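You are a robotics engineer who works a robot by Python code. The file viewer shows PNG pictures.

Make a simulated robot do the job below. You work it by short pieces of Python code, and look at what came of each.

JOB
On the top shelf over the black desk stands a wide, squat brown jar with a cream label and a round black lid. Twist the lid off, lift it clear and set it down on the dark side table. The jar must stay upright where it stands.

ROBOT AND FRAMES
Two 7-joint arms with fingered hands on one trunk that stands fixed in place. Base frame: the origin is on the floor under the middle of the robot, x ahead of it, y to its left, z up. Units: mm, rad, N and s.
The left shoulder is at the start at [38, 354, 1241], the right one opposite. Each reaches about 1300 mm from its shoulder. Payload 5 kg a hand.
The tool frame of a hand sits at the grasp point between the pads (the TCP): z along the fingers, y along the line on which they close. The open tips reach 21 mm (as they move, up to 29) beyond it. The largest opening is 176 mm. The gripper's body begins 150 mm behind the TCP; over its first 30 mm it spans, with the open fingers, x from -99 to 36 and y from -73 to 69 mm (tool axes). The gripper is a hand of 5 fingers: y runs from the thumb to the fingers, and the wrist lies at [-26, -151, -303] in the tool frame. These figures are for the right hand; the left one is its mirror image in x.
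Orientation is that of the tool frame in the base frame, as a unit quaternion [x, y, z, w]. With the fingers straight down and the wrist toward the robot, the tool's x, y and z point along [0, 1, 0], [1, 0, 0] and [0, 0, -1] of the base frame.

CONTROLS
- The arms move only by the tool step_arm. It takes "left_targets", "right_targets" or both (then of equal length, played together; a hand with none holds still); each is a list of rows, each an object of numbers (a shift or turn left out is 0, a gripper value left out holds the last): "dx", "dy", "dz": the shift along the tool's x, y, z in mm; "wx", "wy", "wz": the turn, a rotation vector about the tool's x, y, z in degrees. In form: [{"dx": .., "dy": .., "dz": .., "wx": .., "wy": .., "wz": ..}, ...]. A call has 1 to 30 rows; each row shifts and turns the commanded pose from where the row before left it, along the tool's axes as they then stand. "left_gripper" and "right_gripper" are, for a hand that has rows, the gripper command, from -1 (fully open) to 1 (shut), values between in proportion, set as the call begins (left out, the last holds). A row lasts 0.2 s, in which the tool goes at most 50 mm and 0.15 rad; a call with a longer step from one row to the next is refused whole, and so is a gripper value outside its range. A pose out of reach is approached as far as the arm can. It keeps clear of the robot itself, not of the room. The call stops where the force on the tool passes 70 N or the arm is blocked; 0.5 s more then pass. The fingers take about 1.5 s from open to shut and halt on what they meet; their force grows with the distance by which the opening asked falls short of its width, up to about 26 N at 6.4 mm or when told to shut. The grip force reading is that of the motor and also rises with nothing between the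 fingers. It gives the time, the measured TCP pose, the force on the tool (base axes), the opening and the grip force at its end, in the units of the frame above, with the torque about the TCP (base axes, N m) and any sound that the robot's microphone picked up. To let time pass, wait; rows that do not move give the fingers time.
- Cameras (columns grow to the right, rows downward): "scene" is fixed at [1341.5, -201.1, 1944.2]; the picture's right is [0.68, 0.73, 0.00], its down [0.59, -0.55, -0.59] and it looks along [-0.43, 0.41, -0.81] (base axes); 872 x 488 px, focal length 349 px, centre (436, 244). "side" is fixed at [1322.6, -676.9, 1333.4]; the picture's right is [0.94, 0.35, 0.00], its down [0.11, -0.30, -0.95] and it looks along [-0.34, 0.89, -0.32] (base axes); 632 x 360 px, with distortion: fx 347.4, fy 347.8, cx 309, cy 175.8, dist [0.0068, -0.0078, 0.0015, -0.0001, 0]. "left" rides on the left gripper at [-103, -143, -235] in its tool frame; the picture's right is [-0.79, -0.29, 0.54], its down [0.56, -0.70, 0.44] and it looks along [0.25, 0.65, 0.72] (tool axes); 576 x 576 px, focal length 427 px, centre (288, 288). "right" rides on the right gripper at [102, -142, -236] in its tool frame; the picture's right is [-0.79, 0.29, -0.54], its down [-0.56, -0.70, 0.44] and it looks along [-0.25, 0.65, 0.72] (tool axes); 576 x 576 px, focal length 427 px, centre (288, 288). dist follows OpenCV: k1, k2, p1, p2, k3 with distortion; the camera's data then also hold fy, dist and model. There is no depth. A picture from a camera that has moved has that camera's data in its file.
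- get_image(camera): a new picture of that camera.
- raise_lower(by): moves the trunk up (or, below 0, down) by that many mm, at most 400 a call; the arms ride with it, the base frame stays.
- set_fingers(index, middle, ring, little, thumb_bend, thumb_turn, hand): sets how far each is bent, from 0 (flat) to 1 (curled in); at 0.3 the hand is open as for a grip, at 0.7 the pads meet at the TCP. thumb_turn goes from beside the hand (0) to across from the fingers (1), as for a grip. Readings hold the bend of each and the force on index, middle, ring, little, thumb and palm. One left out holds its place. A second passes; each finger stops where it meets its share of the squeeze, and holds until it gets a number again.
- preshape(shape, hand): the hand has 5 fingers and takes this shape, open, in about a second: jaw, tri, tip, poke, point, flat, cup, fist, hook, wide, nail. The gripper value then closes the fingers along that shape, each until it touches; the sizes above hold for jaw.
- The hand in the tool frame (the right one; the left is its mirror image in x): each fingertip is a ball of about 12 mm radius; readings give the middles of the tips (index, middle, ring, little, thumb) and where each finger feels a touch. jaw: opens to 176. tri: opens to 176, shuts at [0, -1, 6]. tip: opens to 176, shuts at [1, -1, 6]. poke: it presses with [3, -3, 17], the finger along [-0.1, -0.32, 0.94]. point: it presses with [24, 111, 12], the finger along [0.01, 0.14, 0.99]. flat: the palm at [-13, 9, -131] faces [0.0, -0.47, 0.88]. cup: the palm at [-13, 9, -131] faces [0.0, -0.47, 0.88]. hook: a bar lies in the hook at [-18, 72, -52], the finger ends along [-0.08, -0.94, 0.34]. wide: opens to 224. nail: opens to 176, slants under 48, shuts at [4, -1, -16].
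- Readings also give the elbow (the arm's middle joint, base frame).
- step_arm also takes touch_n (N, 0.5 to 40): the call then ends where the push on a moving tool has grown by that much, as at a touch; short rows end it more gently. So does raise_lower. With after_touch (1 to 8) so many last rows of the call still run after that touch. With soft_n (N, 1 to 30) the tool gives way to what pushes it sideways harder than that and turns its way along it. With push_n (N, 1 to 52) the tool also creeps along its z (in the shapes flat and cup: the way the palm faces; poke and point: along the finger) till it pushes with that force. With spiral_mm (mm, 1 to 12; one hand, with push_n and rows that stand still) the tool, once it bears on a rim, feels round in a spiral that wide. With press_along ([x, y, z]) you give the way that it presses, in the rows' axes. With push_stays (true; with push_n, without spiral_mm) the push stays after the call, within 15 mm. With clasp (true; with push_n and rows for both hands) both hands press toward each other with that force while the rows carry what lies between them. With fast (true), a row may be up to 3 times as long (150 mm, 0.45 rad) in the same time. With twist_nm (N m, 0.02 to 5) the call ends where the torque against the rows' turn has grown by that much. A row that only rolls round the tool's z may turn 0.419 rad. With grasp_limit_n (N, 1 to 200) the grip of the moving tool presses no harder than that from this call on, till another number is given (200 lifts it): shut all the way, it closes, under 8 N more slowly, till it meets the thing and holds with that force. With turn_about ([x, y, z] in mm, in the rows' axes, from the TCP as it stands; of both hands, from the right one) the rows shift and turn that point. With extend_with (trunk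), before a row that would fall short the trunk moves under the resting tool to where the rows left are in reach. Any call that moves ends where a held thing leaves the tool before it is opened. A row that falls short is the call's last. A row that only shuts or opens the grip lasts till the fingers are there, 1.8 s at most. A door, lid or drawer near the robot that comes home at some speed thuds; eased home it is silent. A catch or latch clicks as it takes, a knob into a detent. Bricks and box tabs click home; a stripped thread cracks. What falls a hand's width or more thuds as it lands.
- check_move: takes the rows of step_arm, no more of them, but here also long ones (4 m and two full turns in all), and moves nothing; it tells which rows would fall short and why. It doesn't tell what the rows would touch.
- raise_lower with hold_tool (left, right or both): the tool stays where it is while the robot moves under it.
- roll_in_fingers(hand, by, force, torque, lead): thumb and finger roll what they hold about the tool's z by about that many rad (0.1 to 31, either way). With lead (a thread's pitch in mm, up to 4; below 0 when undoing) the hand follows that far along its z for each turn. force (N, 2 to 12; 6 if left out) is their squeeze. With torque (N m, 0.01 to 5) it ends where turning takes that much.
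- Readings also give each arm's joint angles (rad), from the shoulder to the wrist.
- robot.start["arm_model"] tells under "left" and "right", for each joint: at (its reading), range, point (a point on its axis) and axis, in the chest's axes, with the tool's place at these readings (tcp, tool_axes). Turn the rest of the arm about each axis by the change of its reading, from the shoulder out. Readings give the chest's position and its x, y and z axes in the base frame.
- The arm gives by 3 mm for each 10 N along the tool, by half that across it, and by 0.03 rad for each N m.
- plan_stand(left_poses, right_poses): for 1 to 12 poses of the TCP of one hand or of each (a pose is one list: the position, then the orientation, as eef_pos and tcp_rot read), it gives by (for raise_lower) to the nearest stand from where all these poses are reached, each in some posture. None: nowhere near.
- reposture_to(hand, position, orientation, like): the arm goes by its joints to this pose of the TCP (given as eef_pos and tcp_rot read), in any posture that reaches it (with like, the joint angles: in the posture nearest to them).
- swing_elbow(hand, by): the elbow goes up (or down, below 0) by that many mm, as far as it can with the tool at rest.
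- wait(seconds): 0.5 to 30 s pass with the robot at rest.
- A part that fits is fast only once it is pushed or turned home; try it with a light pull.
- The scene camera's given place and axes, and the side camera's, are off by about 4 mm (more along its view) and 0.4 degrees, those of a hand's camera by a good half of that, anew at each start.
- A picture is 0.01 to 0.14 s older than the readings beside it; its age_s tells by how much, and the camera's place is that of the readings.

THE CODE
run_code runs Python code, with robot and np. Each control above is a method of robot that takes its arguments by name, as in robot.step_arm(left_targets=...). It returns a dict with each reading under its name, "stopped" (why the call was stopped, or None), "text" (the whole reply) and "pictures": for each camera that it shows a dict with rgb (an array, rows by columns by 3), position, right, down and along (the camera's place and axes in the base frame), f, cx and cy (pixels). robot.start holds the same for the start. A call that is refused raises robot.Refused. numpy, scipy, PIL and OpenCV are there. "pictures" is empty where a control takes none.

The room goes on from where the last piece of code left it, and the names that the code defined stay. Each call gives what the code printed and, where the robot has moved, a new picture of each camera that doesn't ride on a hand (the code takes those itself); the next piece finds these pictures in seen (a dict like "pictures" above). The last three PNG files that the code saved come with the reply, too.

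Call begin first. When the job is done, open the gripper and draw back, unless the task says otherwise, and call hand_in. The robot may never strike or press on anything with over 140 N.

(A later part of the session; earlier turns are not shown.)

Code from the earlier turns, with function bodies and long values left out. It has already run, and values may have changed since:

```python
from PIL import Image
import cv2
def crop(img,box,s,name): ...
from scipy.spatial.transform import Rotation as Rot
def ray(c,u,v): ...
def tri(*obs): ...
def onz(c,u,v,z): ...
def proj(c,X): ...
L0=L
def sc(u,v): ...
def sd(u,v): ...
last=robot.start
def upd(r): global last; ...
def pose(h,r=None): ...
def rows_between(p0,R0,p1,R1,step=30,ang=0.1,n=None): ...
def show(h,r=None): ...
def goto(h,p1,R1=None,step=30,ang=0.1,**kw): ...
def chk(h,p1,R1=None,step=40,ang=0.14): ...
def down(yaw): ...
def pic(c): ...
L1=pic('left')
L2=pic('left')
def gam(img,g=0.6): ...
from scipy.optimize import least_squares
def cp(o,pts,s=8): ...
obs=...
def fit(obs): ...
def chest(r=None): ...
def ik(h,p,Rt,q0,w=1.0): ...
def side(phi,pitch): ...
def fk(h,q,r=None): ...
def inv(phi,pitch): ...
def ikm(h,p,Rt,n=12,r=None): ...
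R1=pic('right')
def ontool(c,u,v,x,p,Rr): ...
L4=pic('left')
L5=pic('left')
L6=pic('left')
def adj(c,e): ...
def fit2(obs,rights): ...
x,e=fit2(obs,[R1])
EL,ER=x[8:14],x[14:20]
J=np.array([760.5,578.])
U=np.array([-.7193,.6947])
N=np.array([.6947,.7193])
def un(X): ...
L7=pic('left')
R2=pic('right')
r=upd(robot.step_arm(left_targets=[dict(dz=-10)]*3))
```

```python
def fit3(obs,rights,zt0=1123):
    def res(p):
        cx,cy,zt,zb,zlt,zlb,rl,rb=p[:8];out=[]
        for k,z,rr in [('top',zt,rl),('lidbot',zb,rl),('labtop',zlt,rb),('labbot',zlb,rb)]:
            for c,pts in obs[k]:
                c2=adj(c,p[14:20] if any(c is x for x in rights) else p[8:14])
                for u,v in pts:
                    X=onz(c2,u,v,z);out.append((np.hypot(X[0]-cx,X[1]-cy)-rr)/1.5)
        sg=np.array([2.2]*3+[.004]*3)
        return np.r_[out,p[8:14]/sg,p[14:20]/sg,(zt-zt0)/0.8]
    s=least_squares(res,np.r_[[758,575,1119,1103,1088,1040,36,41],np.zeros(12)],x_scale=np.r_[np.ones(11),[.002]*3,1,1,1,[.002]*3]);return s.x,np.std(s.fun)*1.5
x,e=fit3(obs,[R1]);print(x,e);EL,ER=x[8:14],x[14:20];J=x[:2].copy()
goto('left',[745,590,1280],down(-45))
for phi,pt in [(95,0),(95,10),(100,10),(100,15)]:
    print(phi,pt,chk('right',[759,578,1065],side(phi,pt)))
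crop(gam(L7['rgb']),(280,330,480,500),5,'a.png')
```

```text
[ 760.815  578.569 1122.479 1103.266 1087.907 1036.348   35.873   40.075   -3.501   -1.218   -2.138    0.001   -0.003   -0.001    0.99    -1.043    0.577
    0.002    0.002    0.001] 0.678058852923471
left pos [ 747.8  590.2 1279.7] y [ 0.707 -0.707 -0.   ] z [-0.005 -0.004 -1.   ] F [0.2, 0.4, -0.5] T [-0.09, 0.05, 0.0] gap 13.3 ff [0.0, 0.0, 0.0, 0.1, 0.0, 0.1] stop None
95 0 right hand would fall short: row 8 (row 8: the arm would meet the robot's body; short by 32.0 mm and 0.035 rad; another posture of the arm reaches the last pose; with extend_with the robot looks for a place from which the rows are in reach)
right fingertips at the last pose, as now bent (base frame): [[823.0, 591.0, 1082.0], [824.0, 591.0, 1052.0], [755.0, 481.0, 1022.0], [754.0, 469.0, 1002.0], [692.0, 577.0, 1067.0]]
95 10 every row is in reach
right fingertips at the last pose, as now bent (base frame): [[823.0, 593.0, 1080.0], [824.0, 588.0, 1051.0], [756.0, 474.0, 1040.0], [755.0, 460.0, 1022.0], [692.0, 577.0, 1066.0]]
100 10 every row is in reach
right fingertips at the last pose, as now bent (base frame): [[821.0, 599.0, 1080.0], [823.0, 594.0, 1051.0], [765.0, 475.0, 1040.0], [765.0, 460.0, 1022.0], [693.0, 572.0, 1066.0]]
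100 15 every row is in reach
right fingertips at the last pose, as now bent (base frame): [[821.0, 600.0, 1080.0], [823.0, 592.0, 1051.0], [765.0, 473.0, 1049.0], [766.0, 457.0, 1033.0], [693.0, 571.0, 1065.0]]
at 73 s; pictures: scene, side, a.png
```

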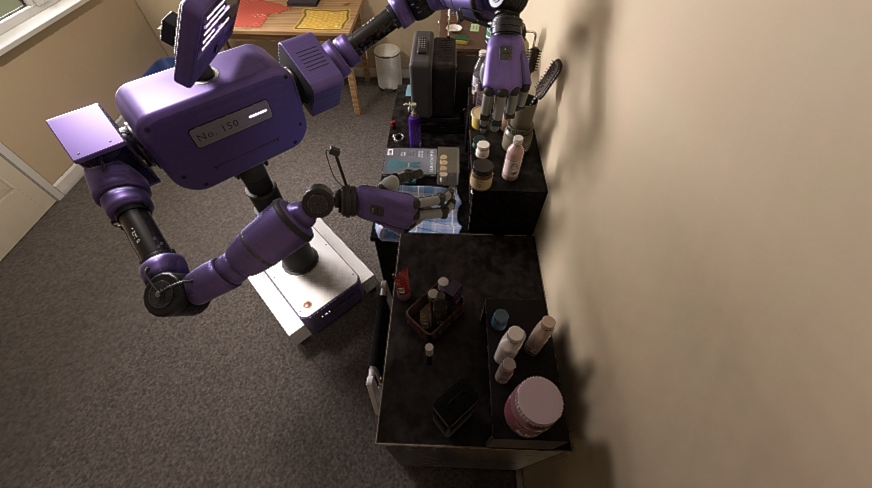

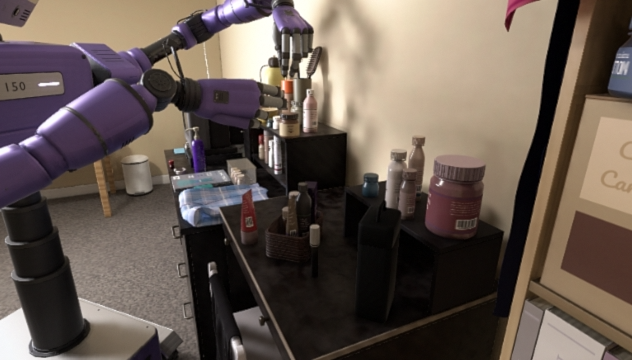

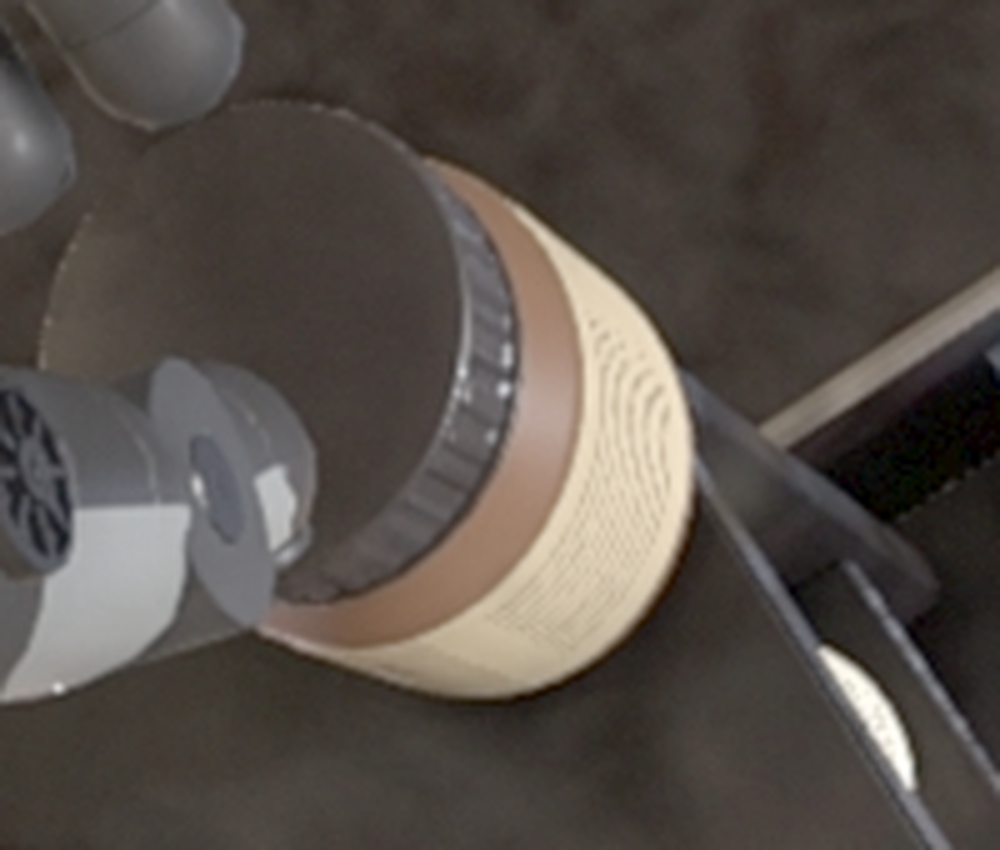

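```python
r=upd(robot.raise_lower(by=-120,hold_tool='both'));show('left');show('right')
print(r['chest position'],r['left_elbow'],r['right_elbow'],r['right_joint angles'])
RG=side(99,12);zr=RG.apply([0,0,1]);zh=zr*[1,1,0];zh/=np.linalg.norm(zh)
G=np.r_[J,1068.]-zh*4
print(chk('right',G,RG))
goto('right',G-zh*130+[0,0,8],RG,step=20,right_gripper=-0.35)
print(last['right_elbow'],last['right_joint angles'],last['right_fingertips'])
print(chk('right',G,RG))
L8=pic('left');R3=pic('right')
Image.fromarray(np.hstack([gam(L8['rgb'],.8),gam(R3['rgb'],.8)])).save('a.png')
```

```text
left pos [ 745.6  589.2 1282.8] y [ 0.706 -0.708 -0.002] z [-0.006 -0.002 -1.   ] F [-0.2, 0.6, -0.3] T [-0.03, 0.01, 0.02] gap 13.3 ff [0.0, 0.0, 0.0, 0.0, 0.0, 0.1] stop None
right pos [ 770.   330.3 1201.6] y [ 0.997  0.082 -0.003] z [-0.08   0.963 -0.258] F [-0.4, 0.4, 0.1] T [0.02, -0.01, -0.01] gap 105.5 ff [0.1, 0.0, 0.0, 0.0, 0.0, 0.0] stop None
[54.0, -0.6, 1124.5] [223.1, 741.7, 1388.1] [549.4, -384.6, 1053.2] [1.546, 0.126, -1.07, 1.684, -2.379, 0.838, -1.143]
every row is in reach
right fingertips at the last pose, as now bent (base frame): [[825.0, 594.0, 1082.0], [827.0, 589.0, 1053.0], [766.0, 470.0, 1046.0], [766.0, 455.0, 1028.0], [696.0, 569.0, 1068.0]]
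right pos [ 782.3  444.4 1076.1] y [0.988 0.153 0.005] z [-0.149  0.968 -0.2  ] F [0.5, -1.1, -0.5] T [0.0, 0.0, 0.06] gap 118.0 ff [0.1, 0.0, 0.0, 0.0, 0.0, 0.0] stop None
[537.1, -303.6, 990.0] [1.435, -0.037, -1.208, 1.435, -2.508, 0.548, -1.15] [[14.7, 73.0, 6.8], [-14.7, 70.6, 6.8], [-43.8, -12.5, -97.4], [-63.8, -12.9, -107.7], [-0.2, -72.3, 4.8]]
every row is in reach
right fingertips at the last pose, as now bent (base frame): [[830.0, 598.0, 1081.0], [830.0, 591.0, 1051.0], [765.0, 472.0, 1045.0], [766.0, 457.0, 1028.0], [688.0, 570.0, 1067.0]]
at 77 s; pictures: scene, side, a.png
```

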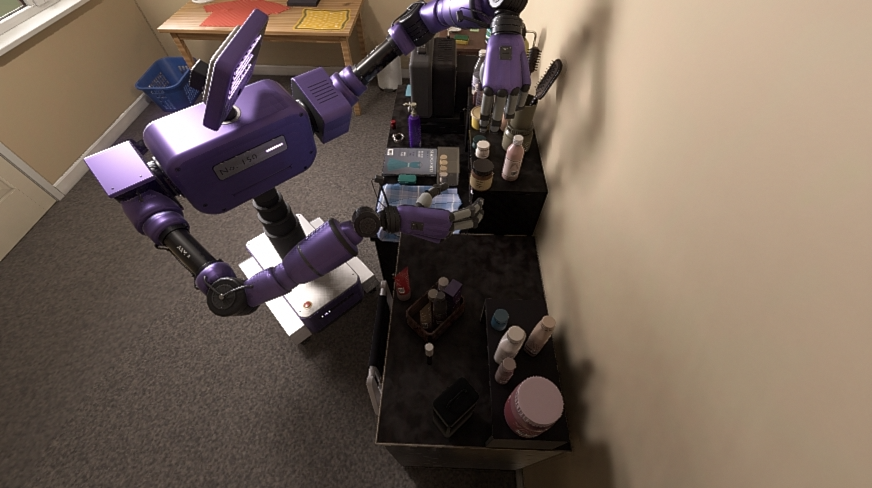

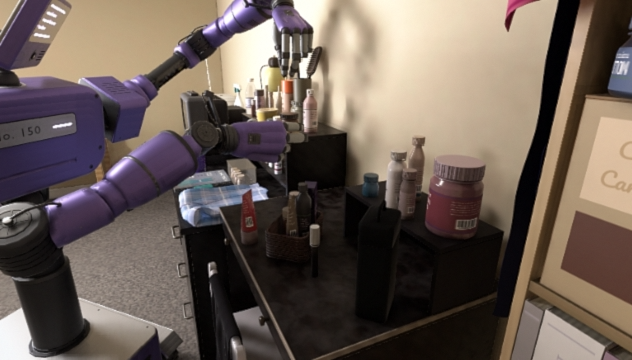

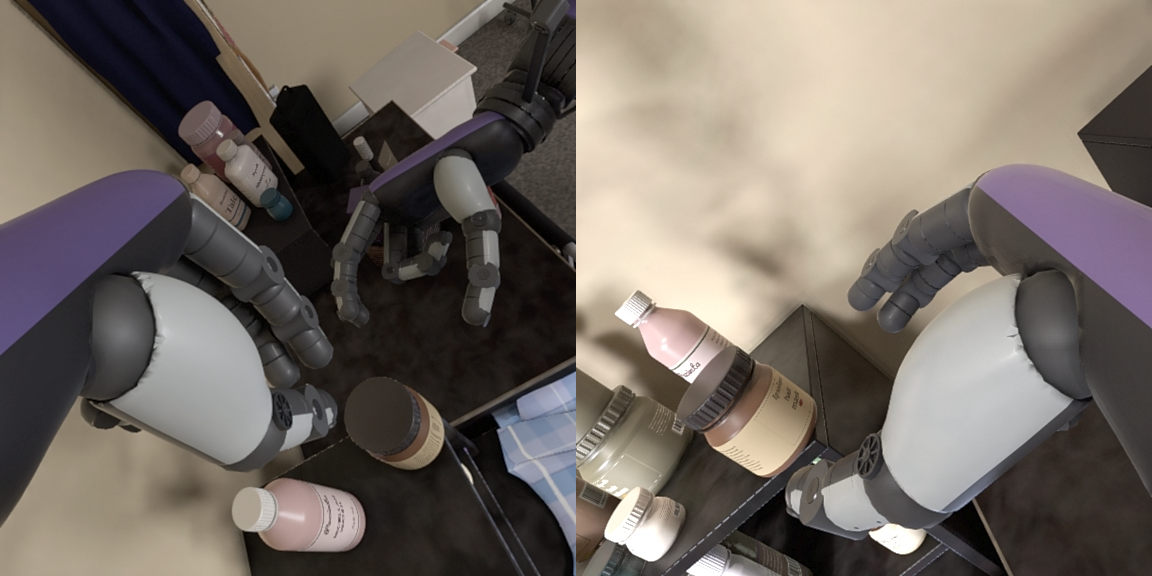

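```python
def overlay(c,box,s,name,circles,pts=()):
    im=np.array(Image.fromarray(gam(c['rgb'],.7)).crop(box).resize(((box[2]-box[0])*s,(box[3]-box[1])*s),Image.LANCZOS))
    t=np.linspace(0,2*np.pi,60)
    for (cx,cy,z,rr) in circles:
        uv=(proj(c,np.stack([cx+rr*np.cos(t),cy+rr*np.sin(t),z+0*t],1))-box[:2]+.5)*s
        for u,v in uv: cv2.circle(im,(int(u),int(v)),1,(0,255,0),-1)
    for X in pts:
        u,v=((proj(c,X)-box[:2]+.5)*s)[0];cv2.circle(im,(int(u),int(v)),3,(255,0,0),-1)
    Image.fromarray(im).save(name)
JC=[(*J,1122.5,35.9),(*J,1103.3,35.9),(*J,1088,40.1),(*J,1036.3,40.1)]
overlay(adj(R3,ER),(90,330,270,500),5,'a.png',JC)
p,Rr=pose('right');tips=p+Rr.apply(np.array(last['right_fingertips']))
overlay(adj(L8,EL),(320,230,510,490),4,'b.png',JC,tips)
```

```text
at 77 s; pictures: a.png, b.png
```

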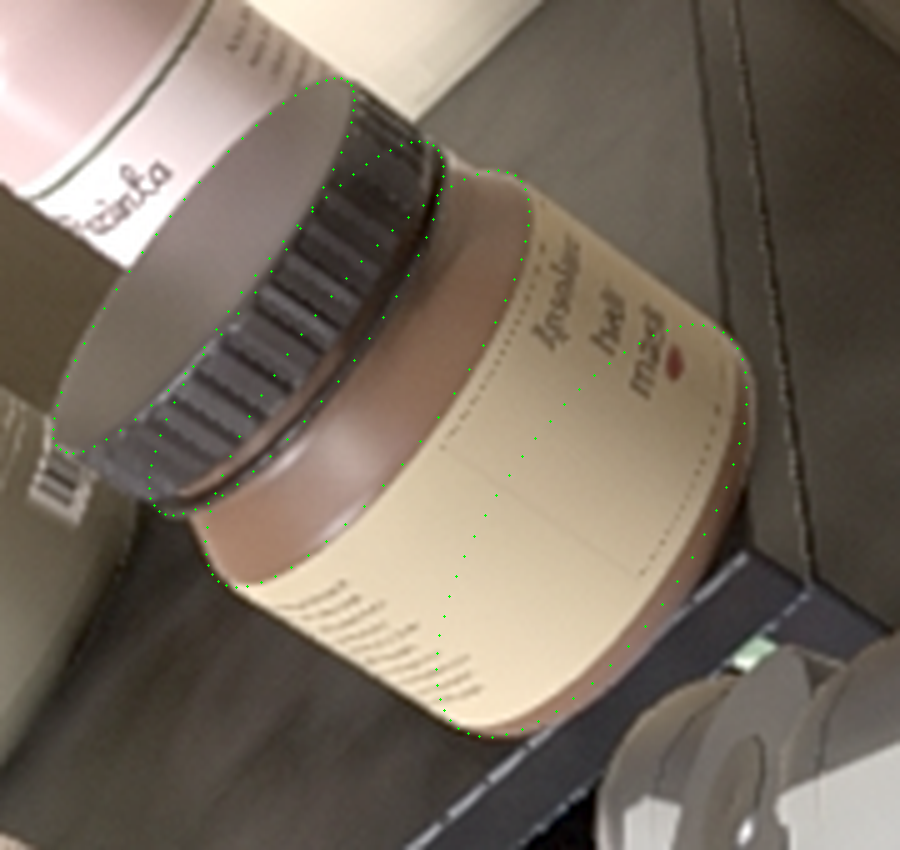

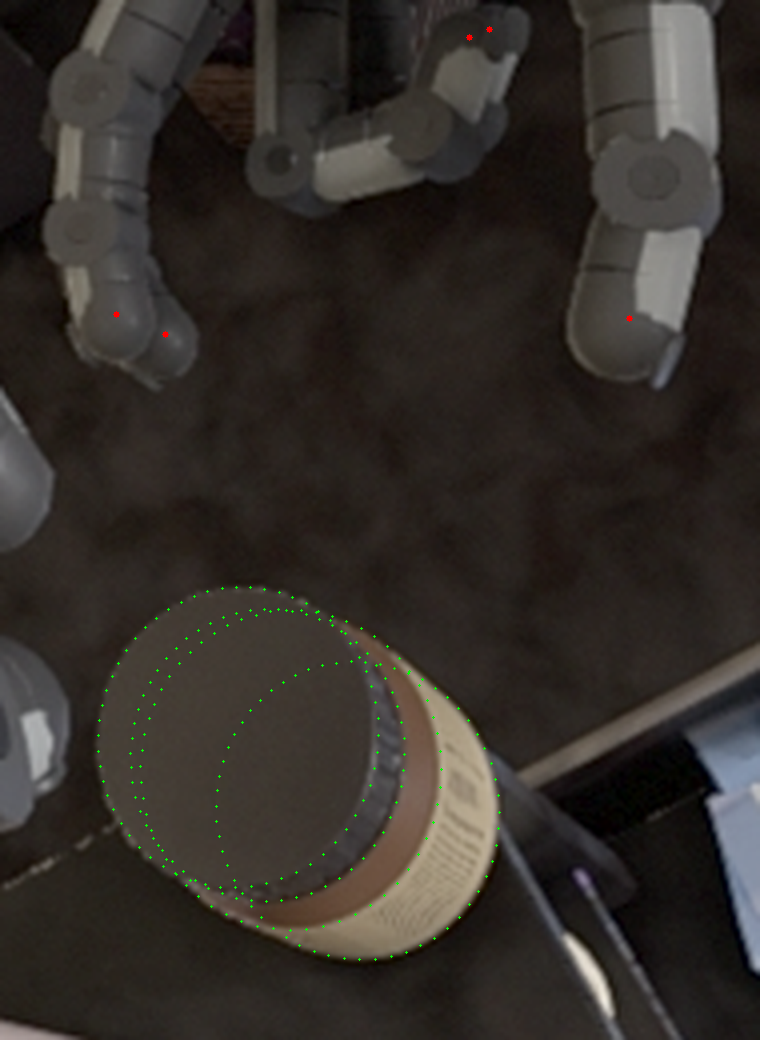

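```python
X,e=tri((adj(R3,ER),90+748/5-.5,330+552/5-.5),(adj(L6,EL),370+775/7-.5,350+468/7-.5));print(X,e,un(X))
X2,e=tri((adj(R3,ER),803-576,305),(adj(L6,EL),1476-1152,294));print(X2,e,un(X2))
goto('right',G-zh*50+[0,0,3],RG,step=10,touch_n=4)
goto('right',G-zh*15+[0,0,2],RG,step=5,touch_n=3)
L9=pic('left');R4=pic('right')
Image.fromarray(np.hstack([gam(L9['rgb'],.8),gam(R4['rgb'],.8)])).save('a.png')
crop(gam(seen['side']['rgb']),(230,90,330,170),8,'b.png')
```

```text
[ 760.923  535.39  1029.098] [0.4, 0.4] [-30.073 -30.984]
[ 958.133  735.241 1025.418] [1.5, 1.5] [-33.09  249.771]
right pos [ 769.3  527.3 1071.6] y [0.988 0.157 0.   ] z [-0.154  0.965 -0.21 ] F [0.0, -0.9, -0.6] T [0.05, 0.0, -0.1] gap 118.0 ff [0.0, 0.0, 0.0, 0.0, 0.1, 0.1] stop None
right pos [ 763.7  559.7 1068.4] y [0.988 0.157 0.   ] z [-0.154  0.965 -0.21 ] F [0.0, 0.8, 0.6] T [0.01, -0.02, -0.02] gap 118.0 ff [0.0, 0.0, 0.0, 0.0, 0.1, 0.0] stop None
at 84 s; pictures: scene, side, a.png, b.png
```

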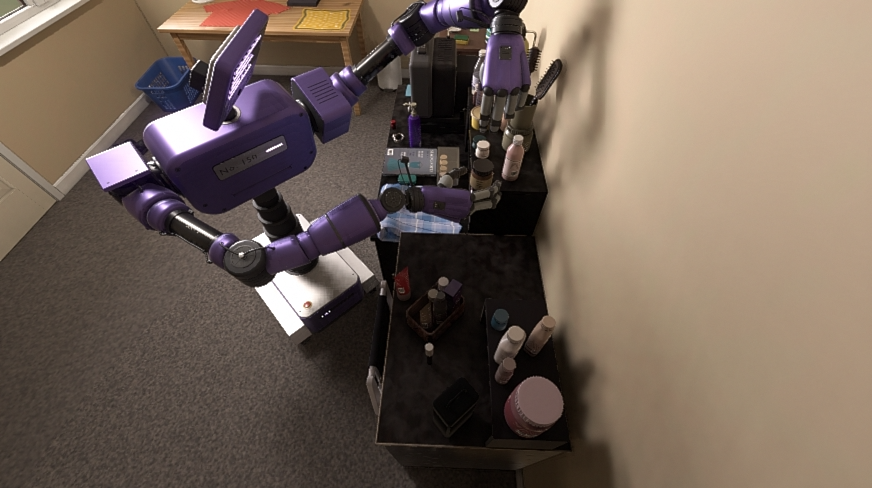

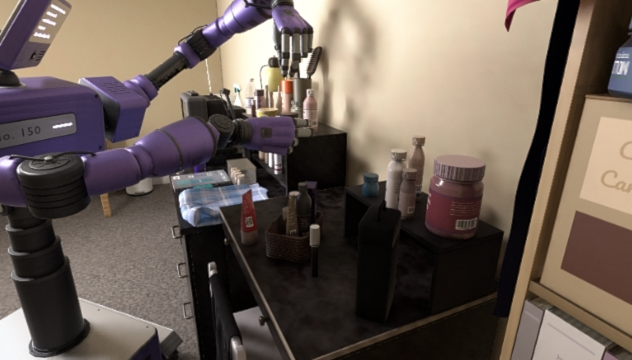

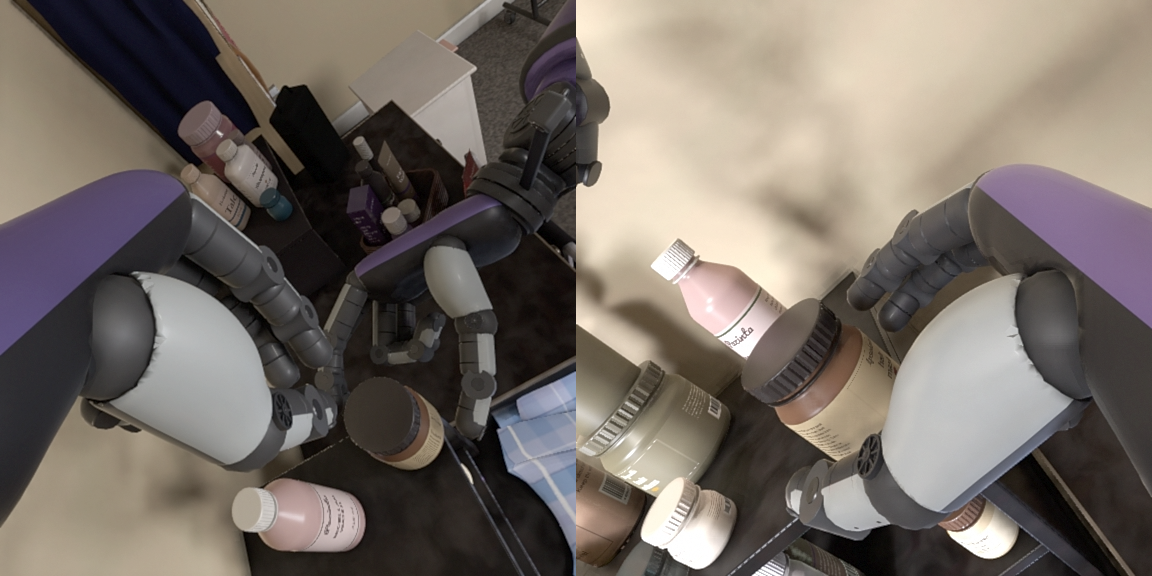

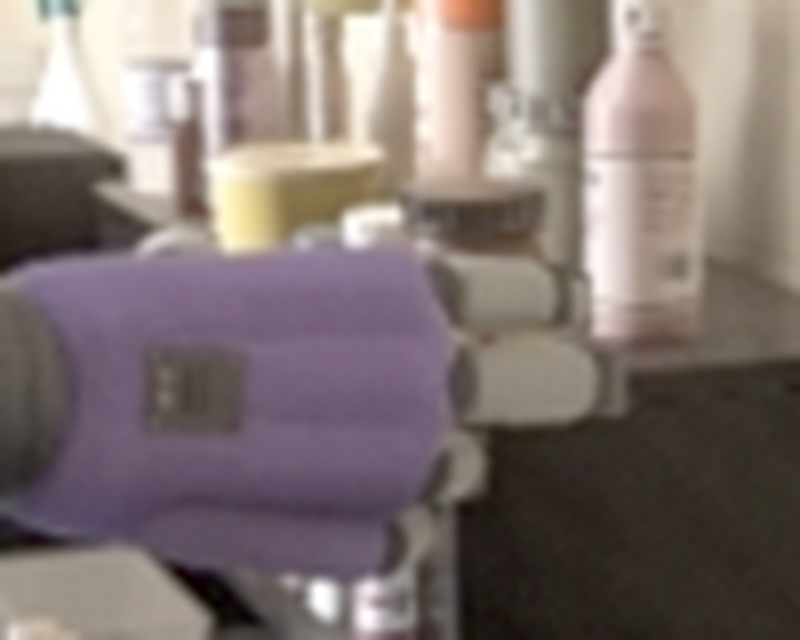

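```python
G=np.r_[J,1064.5]-zh*3.5
goto('right',G,RG,step=4,touch_n=3)
r=upd(robot.step_arm(right_targets=[{}],right_gripper=-0.05));show('right');print(r['right_fingertips'])
L9=pic('left');R4=pic('right')
p,Rr=pose('right');tips=p+Rr.apply(np.array(last['right_fingertips']));print(tips, np.linalg.norm(tips[:,:2]-J,axis=1))
overlay(adj(L9,EL),(300,320,510,490),4,'a.png',JC,tips)
overlay(adj(R4,ER),(140,250,380,530),3,'b.png',JC,tips)
```

```text
right pos [ 761.1  575.1 1066. ] y [ 0.987  0.158 -0.003] z [-0.155  0.965 -0.209] F [1.3, -0.2, 0.6] T [-0.11, 0.03, 0.08] gap 118.0 ff [0.0, 0.0, 0.0, 0.0, 0.0, 0.0] stop None
right pos [ 761.2  575.2 1066. ] y [ 0.988  0.156 -0.006] z [-0.154  0.967 -0.201] F [0.4, -1.2, 0.6] T [-0.01, 0.04, 0.03] gap 90.2 ff [0.0, 0.0, 0.0, 0.0, 0.1, 0.0] stop None
[[14.7, 58.4, 7.1], [-14.9, 58.2, 7.2], [-43.8, -12.5, -97.4], [-63.8, -12.9, -107.7], [-0.3, -58.4, 4.7]]
[[ 817.418  594.095 1078.631]
 [ 817.965  588.255 1049.617]
 [ 764.946  470.285 1042.754]
 [ 766.647  456.268 1025.237]
 [ 702.799  570.594 1065.102]] [ 58.694  57.965 108.362 122.44   58.562]
at 87 s; pictures: scene, side, a.png, b.png
```

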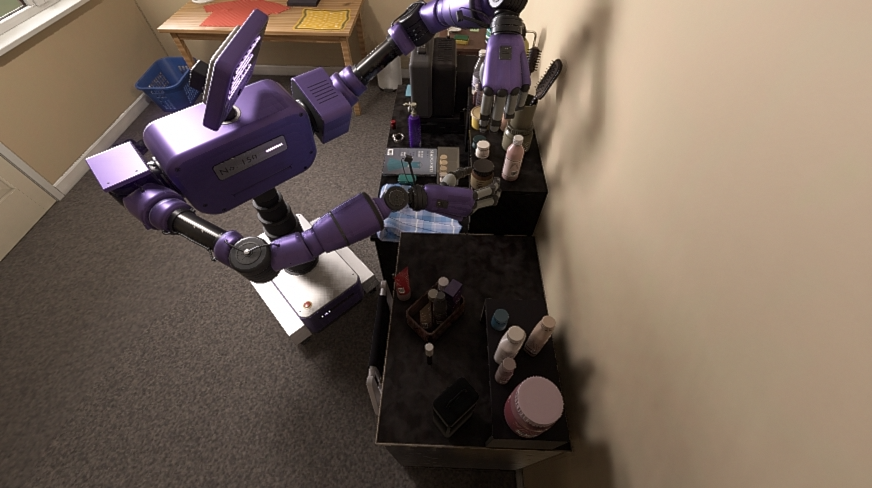

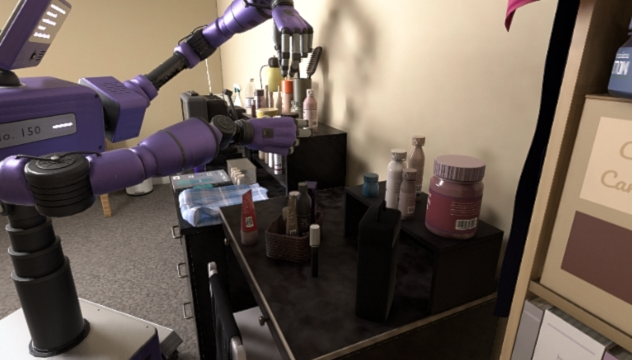

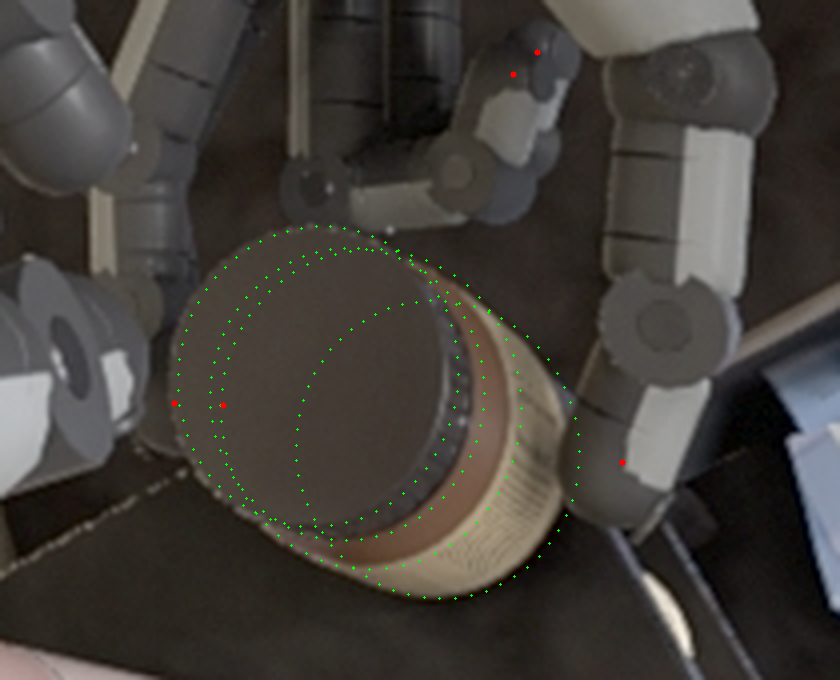

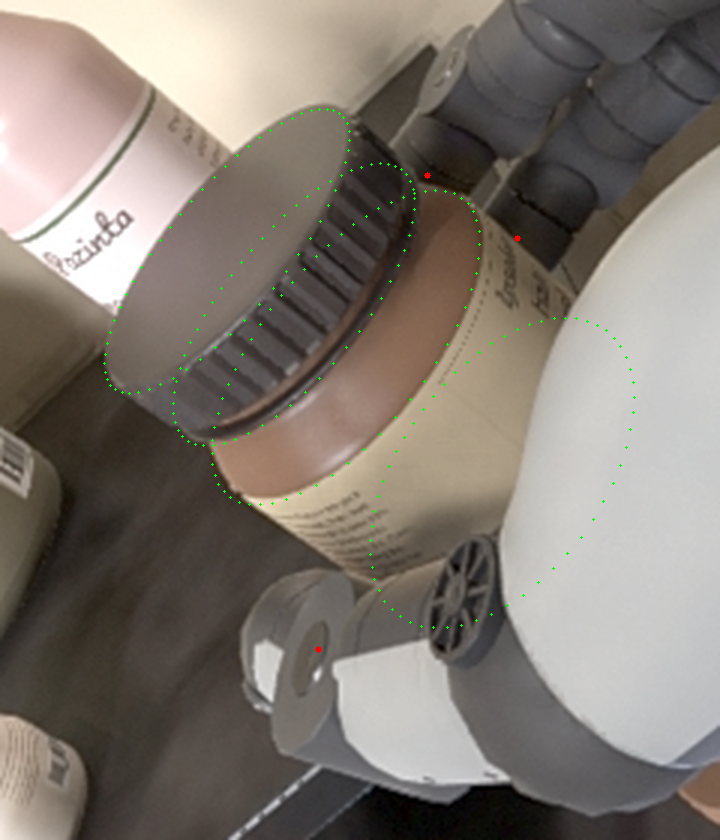

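```python
def rep(h):
    r=last;show(h);print('  grip',r[h+'_grip_force'],'tips',r[h+'_fingertips'],'touch',r.get(h+'_touch'))
r=upd(robot.step_arm(right_targets=[{},{}],right_gripper=1,grasp_limit_n=4));rep('right')
r=upd(robot.wait(seconds=0.6));rep('right')
L10=pic('left');R5=pic('right')
p,Rr=pose('right');tips=p+Rr.apply(np.array(last['right_fingertips']));print(np.linalg.norm(tips[:,:2]-J,axis=1))
overlay(adj(L10,EL),(220,320,510,560),3,'a.png',JC,tips)
overlay(adj(R5,ER),(140,250,380,530),3,'b.png',JC,tips)
```

```text
right pos [ 761.   575.2 1066. ] y [ 0.988  0.156 -0.006] z [-0.154  0.967 -0.203] F [-0.2, 0.4, 0.5] T [0.0, -0.03, -0.04] gap 71.6 ff [1.5, 1.4, 0.0, 0.0, 3.3, 0.1] stop None
  grip 3.6 tips [[14.8, 46.9, 6.6], [-14.9, 47.4, 7.2], [-42.7, -11.5, -103.2], [-63.2, -12.7, -114.3], [-0.3, -52.0, 4.8]] touch [[14.8, 35.2, 6.8], [-15.2, 36.9, 5.5], None, None, [0.9, -38.7, 6.7]]
right pos [ 761.1  575.  1066. ] y [ 0.988  0.156 -0.006] z [-0.154  0.967 -0.201] F [-0.2, -1.4, -0.1] T [-0.02, 0.01, 0.04] gap 71.1 ff [1.6, 1.6, 0.0, 0.1, 3.5, 0.0] stop None
  grip 3.8 tips [[14.8, 46.9, 6.6], [-14.9, 47.4, 7.2], [-44.4, -10.6, -108.2], [-64.4, -12.3, -118.8], [0.3, -51.2, 5.4]] touch [[15.3, 36.1, 6.2], [-15.4, 36.7, 6.5], None, None, [0.8, -39.0, 6.4]]
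[ 47.069  47.034 118.997 133.508  51.509]
at 89 s; pictures: scene, side, a.png, b.png
```

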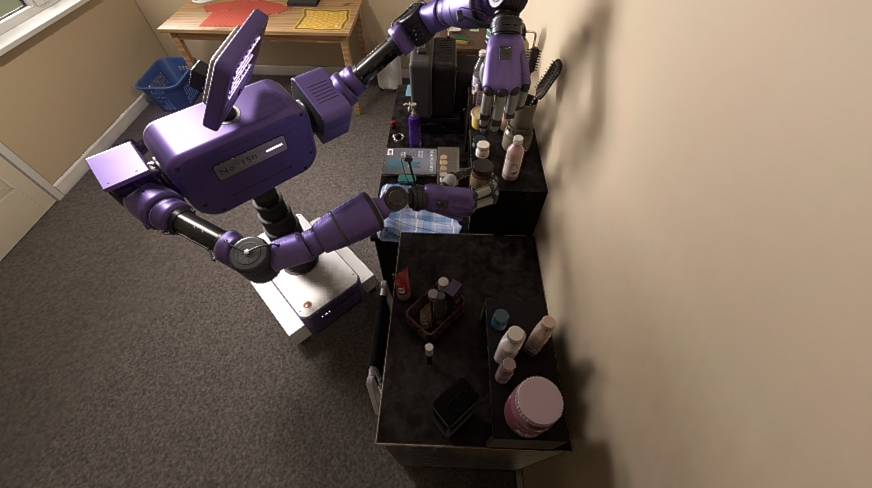

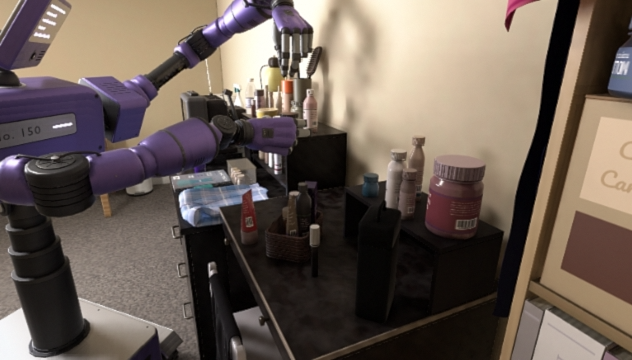

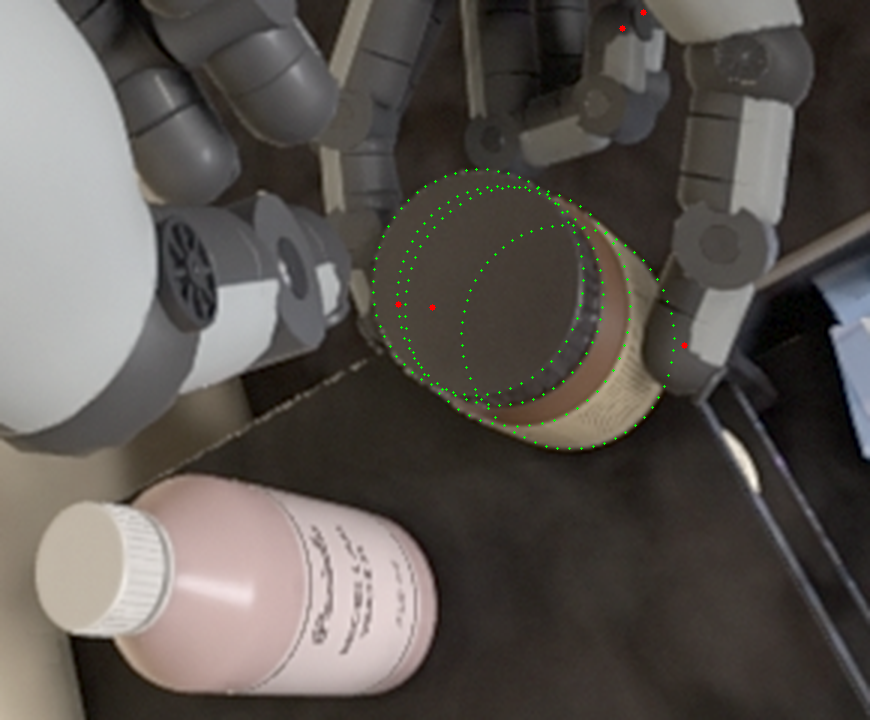

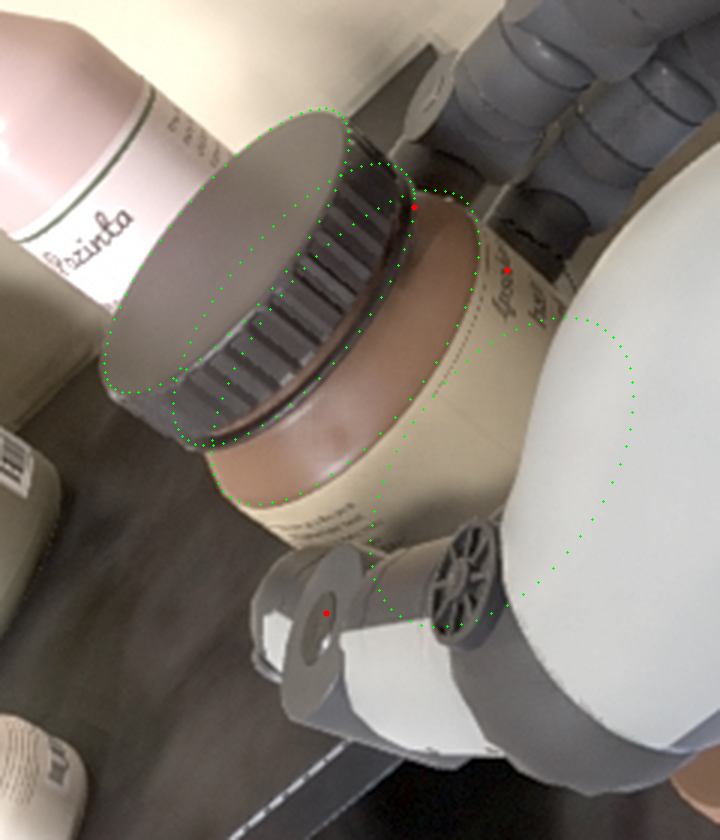

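```python
r=upd(robot.step_arm(right_targets=[dict(dy=0.8),dict(dy=0.8),{}],right_gripper=1,grasp_limit_n=12));rep('right')
r=upd(robot.step_arm(right_targets=[{},{},{}],right_gripper=1,grasp_limit_n=200));rep('right')
r=upd(robot.wait(seconds=1));rep('right')
r=upd(robot.step_arm(left_targets=[{}],left_gripper=-0.12));rep('left')
goto('left',[*J,1200],down(-60),step=20)
L11=pic('left');R6=pic('right')
overlay(adj(L11,EL),(220,280,510,560),3,'a.png',JC)
overlay(adj(R6,ER),(0,150,380,530),2,'b.png',JC)
print(last['left_joint angles'],last['left_elbow'])
```

```text
right pos [ 761.6  575.3 1065.7] y [ 0.988  0.155 -0.007] z [-0.153  0.967 -0.204] F [0.6, 0.2, -0.1] T [0.02, 0.02, -0.03] gap 70.1 ff [5.9, 5.4, 0.0, 0.0, 11.8, 0.1] stop None
  grip 12.4 tips [[15.8, 46.1, 7.2], [-15.1, 46.8, 6.1], [-42.8, -8.6, -113.7], [-64.3, -10.1, -122.3], [1.0, -50.7, 4.4]] touch [[14.7, 36.2, 5.7], [-15.3, 36.9, 5.1], None, None, [1.1, -39.7, 6.5]]
right pos [ 762.2  576.5 1066. ] y [ 0.988  0.157 -0.007] z [-0.155  0.967 -0.202] F [-0.4, -0.3, 0.4] T [0.1, -0.01, 0.03] gap 68.7 ff [12.1, 12.2, 0.0, 0.0, 24.7, 0.0] stop None
  grip 26.1 tips [[15.8, 46.1, 7.2], [-14.6, 46.0, 5.4], [-43.8, -8.3, -114.0], [-64.3, -10.1, -122.3], [1.2, -50.0, 4.6]] touch [[14.7, 36.1, 5.8], [-15.4, 38.2, 4.6], None, None, [0.5, -38.8, 6.3]]
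right pos [ 762.4  576.4 1066.1] y [ 0.988  0.156 -0.006] z [-0.154  0.967 -0.201] F [0.9, 0.1, 0.9] T [0.07, 0.0, -0.01] gap 68.2 ff [12.4, 12.4, 0.0, 0.1, 24.7, 0.0] stop None
  grip 26.1 tips [[15.8, 46.1, 7.2], [-14.6, 46.0, 5.4], [-43.8, -8.3, -114.0], [-64.3, -10.1, -122.3], [1.2, -50.0, 4.6]] touch [[14.9, 35.7, 5.7], [-14.8, 37.1, 5.1], None, None, [1.1, -40.3, 6.0]]
left pos [ 745.4  589.3 1280.5] y [ 0.706 -0.708 -0.002] z [-0.006 -0.002 -1.   ] F [0.4, -0.1, 0.3] T [-0.01, 0.02, 0.01] gap 94.7 ff [0.1, 0.0, 0.0, 0.1, 0.1, 0.0] stop None
  grip 0.1 tips [[-14.5, 61.3, 6.4], [15.0, 61.4, 7.3], [43.2, -12.8, -97.2], [63.2, -15.0, -108.0], [0.1, -62.9, 5.1]] touch None
left pos [ 760.5  578.9 1199.2] y [ 0.5   -0.866  0.002] z [ 0.002 -0.001 -1.   ] F [0.4, 0.7, -0.5] T [-0.09, -0.02, -0.05] gap 94.7 ff [0.0, 0.0, 0.1, 0.0, 0.0, 0.0] stop None
[-0.473, 2.162, 0.915, 1.229, 2.461, -1.456, -0.85] [252.7, 751.5, 1350.8]
at 94 s; pictures: scene, side, a.png, b.png
```

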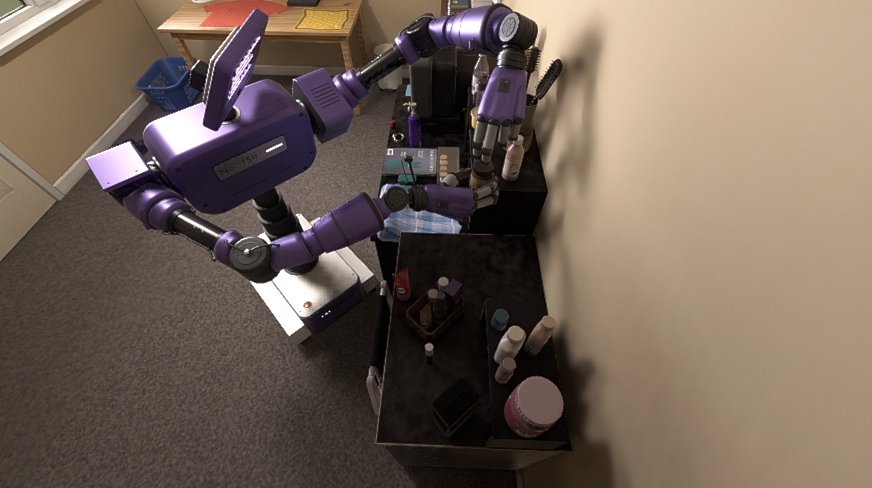

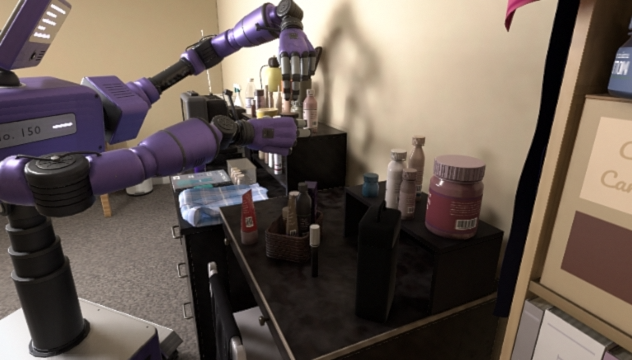

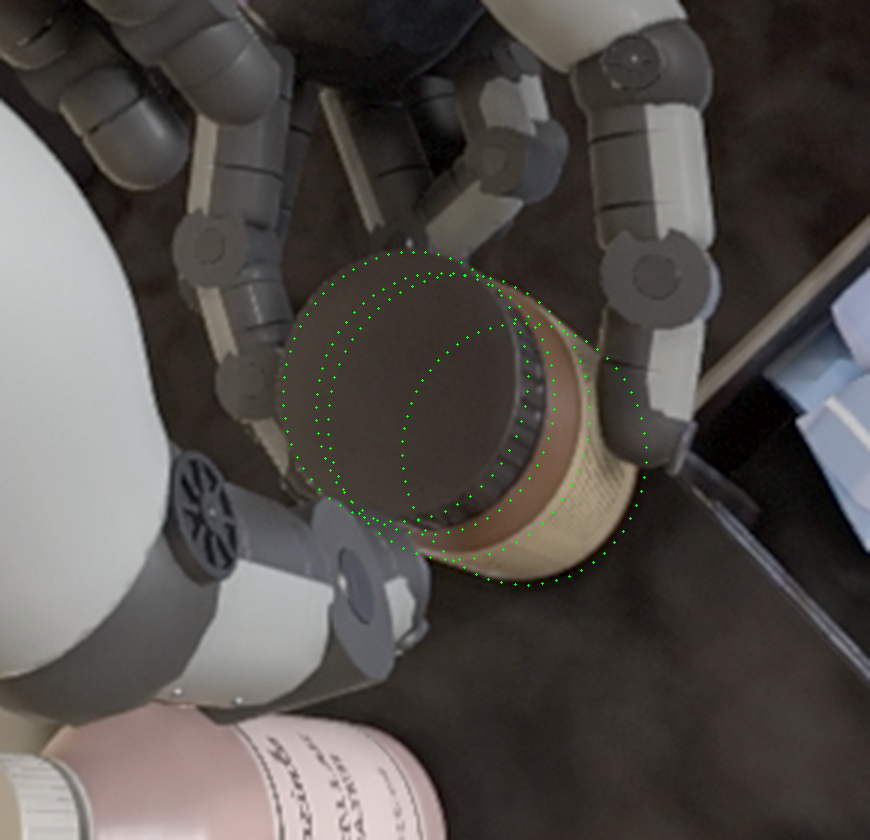

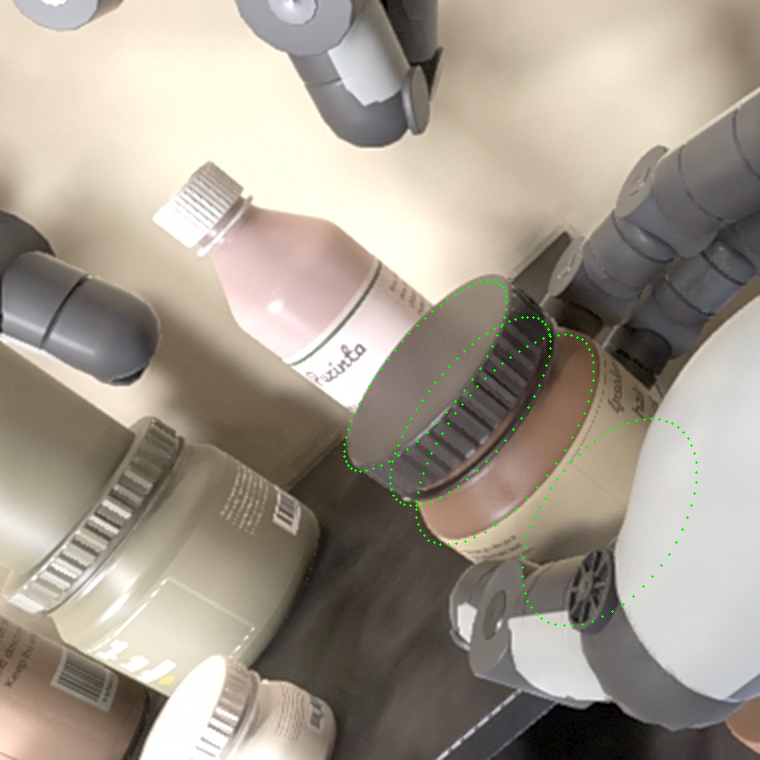

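```python
goto('left',[*J,1160],down(-70),step=15,ang=0.08,left_gripper=-0.05)
goto('left',[*J,1121],down(-70),step=4,touch_n=3)
rep('left');rep('right')
L12=pic('left');R7=pic('right')
p,Rr=pose('left');tips=p+Rr.apply(np.array(last['left_fingertips']));print(tips)
overlay(adj(L12,EL),(100,200,460,576),2,'a.png',JC,tips)
overlay(adj(R7,ER),(0,150,380,530),2,'b.png',JC,tips)
crop(gam(seen['side']['rgb']),(230,60,340,160),8,'c.png')
```

```text
left pos [ 761.3  578.5 1161.6] y [ 0.345 -0.939  0.001] z [ 0.004  0.001 -1.   ] F [0.5, 0.8, 0.2] T [-0.05, 0.0, 0.04] gap 93.9 ff [0.0, 0.0, 0.0, 0.1, 0.1, 0.1] stop None
left pos [ 760.6  580.2 1119.4] y [ 0.339 -0.941 -0.004] z [-0.001  0.004 -1.   ] F [-0.7, 0.1, -0.4] T [-0.07, -0.02, 0.02] gap 93.9 ff [0.1, 0.0, 0.1, 0.0, 0.0, 0.1] stop None
left pos [ 760.6  580.2 1119.4] y [ 0.339 -0.941 -0.004] z [-0.001  0.004 -1.   ] F [-0.7, 0.1, -0.4] T [-0.07, -0.02, 0.02] gap 93.9 ff [0.1, 0.0, 0.1, 0.0, 0.0, 0.1] stop None
  grip 0.0 tips [[-14.7, 58.6, 8.0], [14.5, 59.1, 7.5], [44.0, -13.0, -96.8], [63.2, -15.0, -108.0], [0.5, -59.8, 4.9]] touch None
right pos [ 763.8  575.3 1065.5] y [ 0.988  0.155 -0.003] z [-0.152  0.967 -0.204] F [-0.3, -0.7, -0.3] T [-0.01, -0.01, 0.02] gap 67.4 ff [13.4, 11.9, 0.0, 0.1, 25.0, 0.0] stop None
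  grip 26.1 tips [[14.0, 44.9, 6.7], [-14.9, 46.4, 7.2], [-43.8, -8.3, -114.0], [-64.3, -10.1, -122.3], [-0.6, -49.9, 4.3]] touch [[15.3, 36.1, 5.4], [-15.5, 36.6, 5.8], None, None, [1.1, -40.0, 5.5]]
[[ 766.624  520.118 1111.159]
 [ 794.266  529.542 1111.677]
 [ 797.657  606.961 1216.281]
 [ 815.051  615.305 1227.502]
 [ 740.801  636.649 1114.736]]
at 98 s; pictures: scene, side, a.png, b.png, c.png
```

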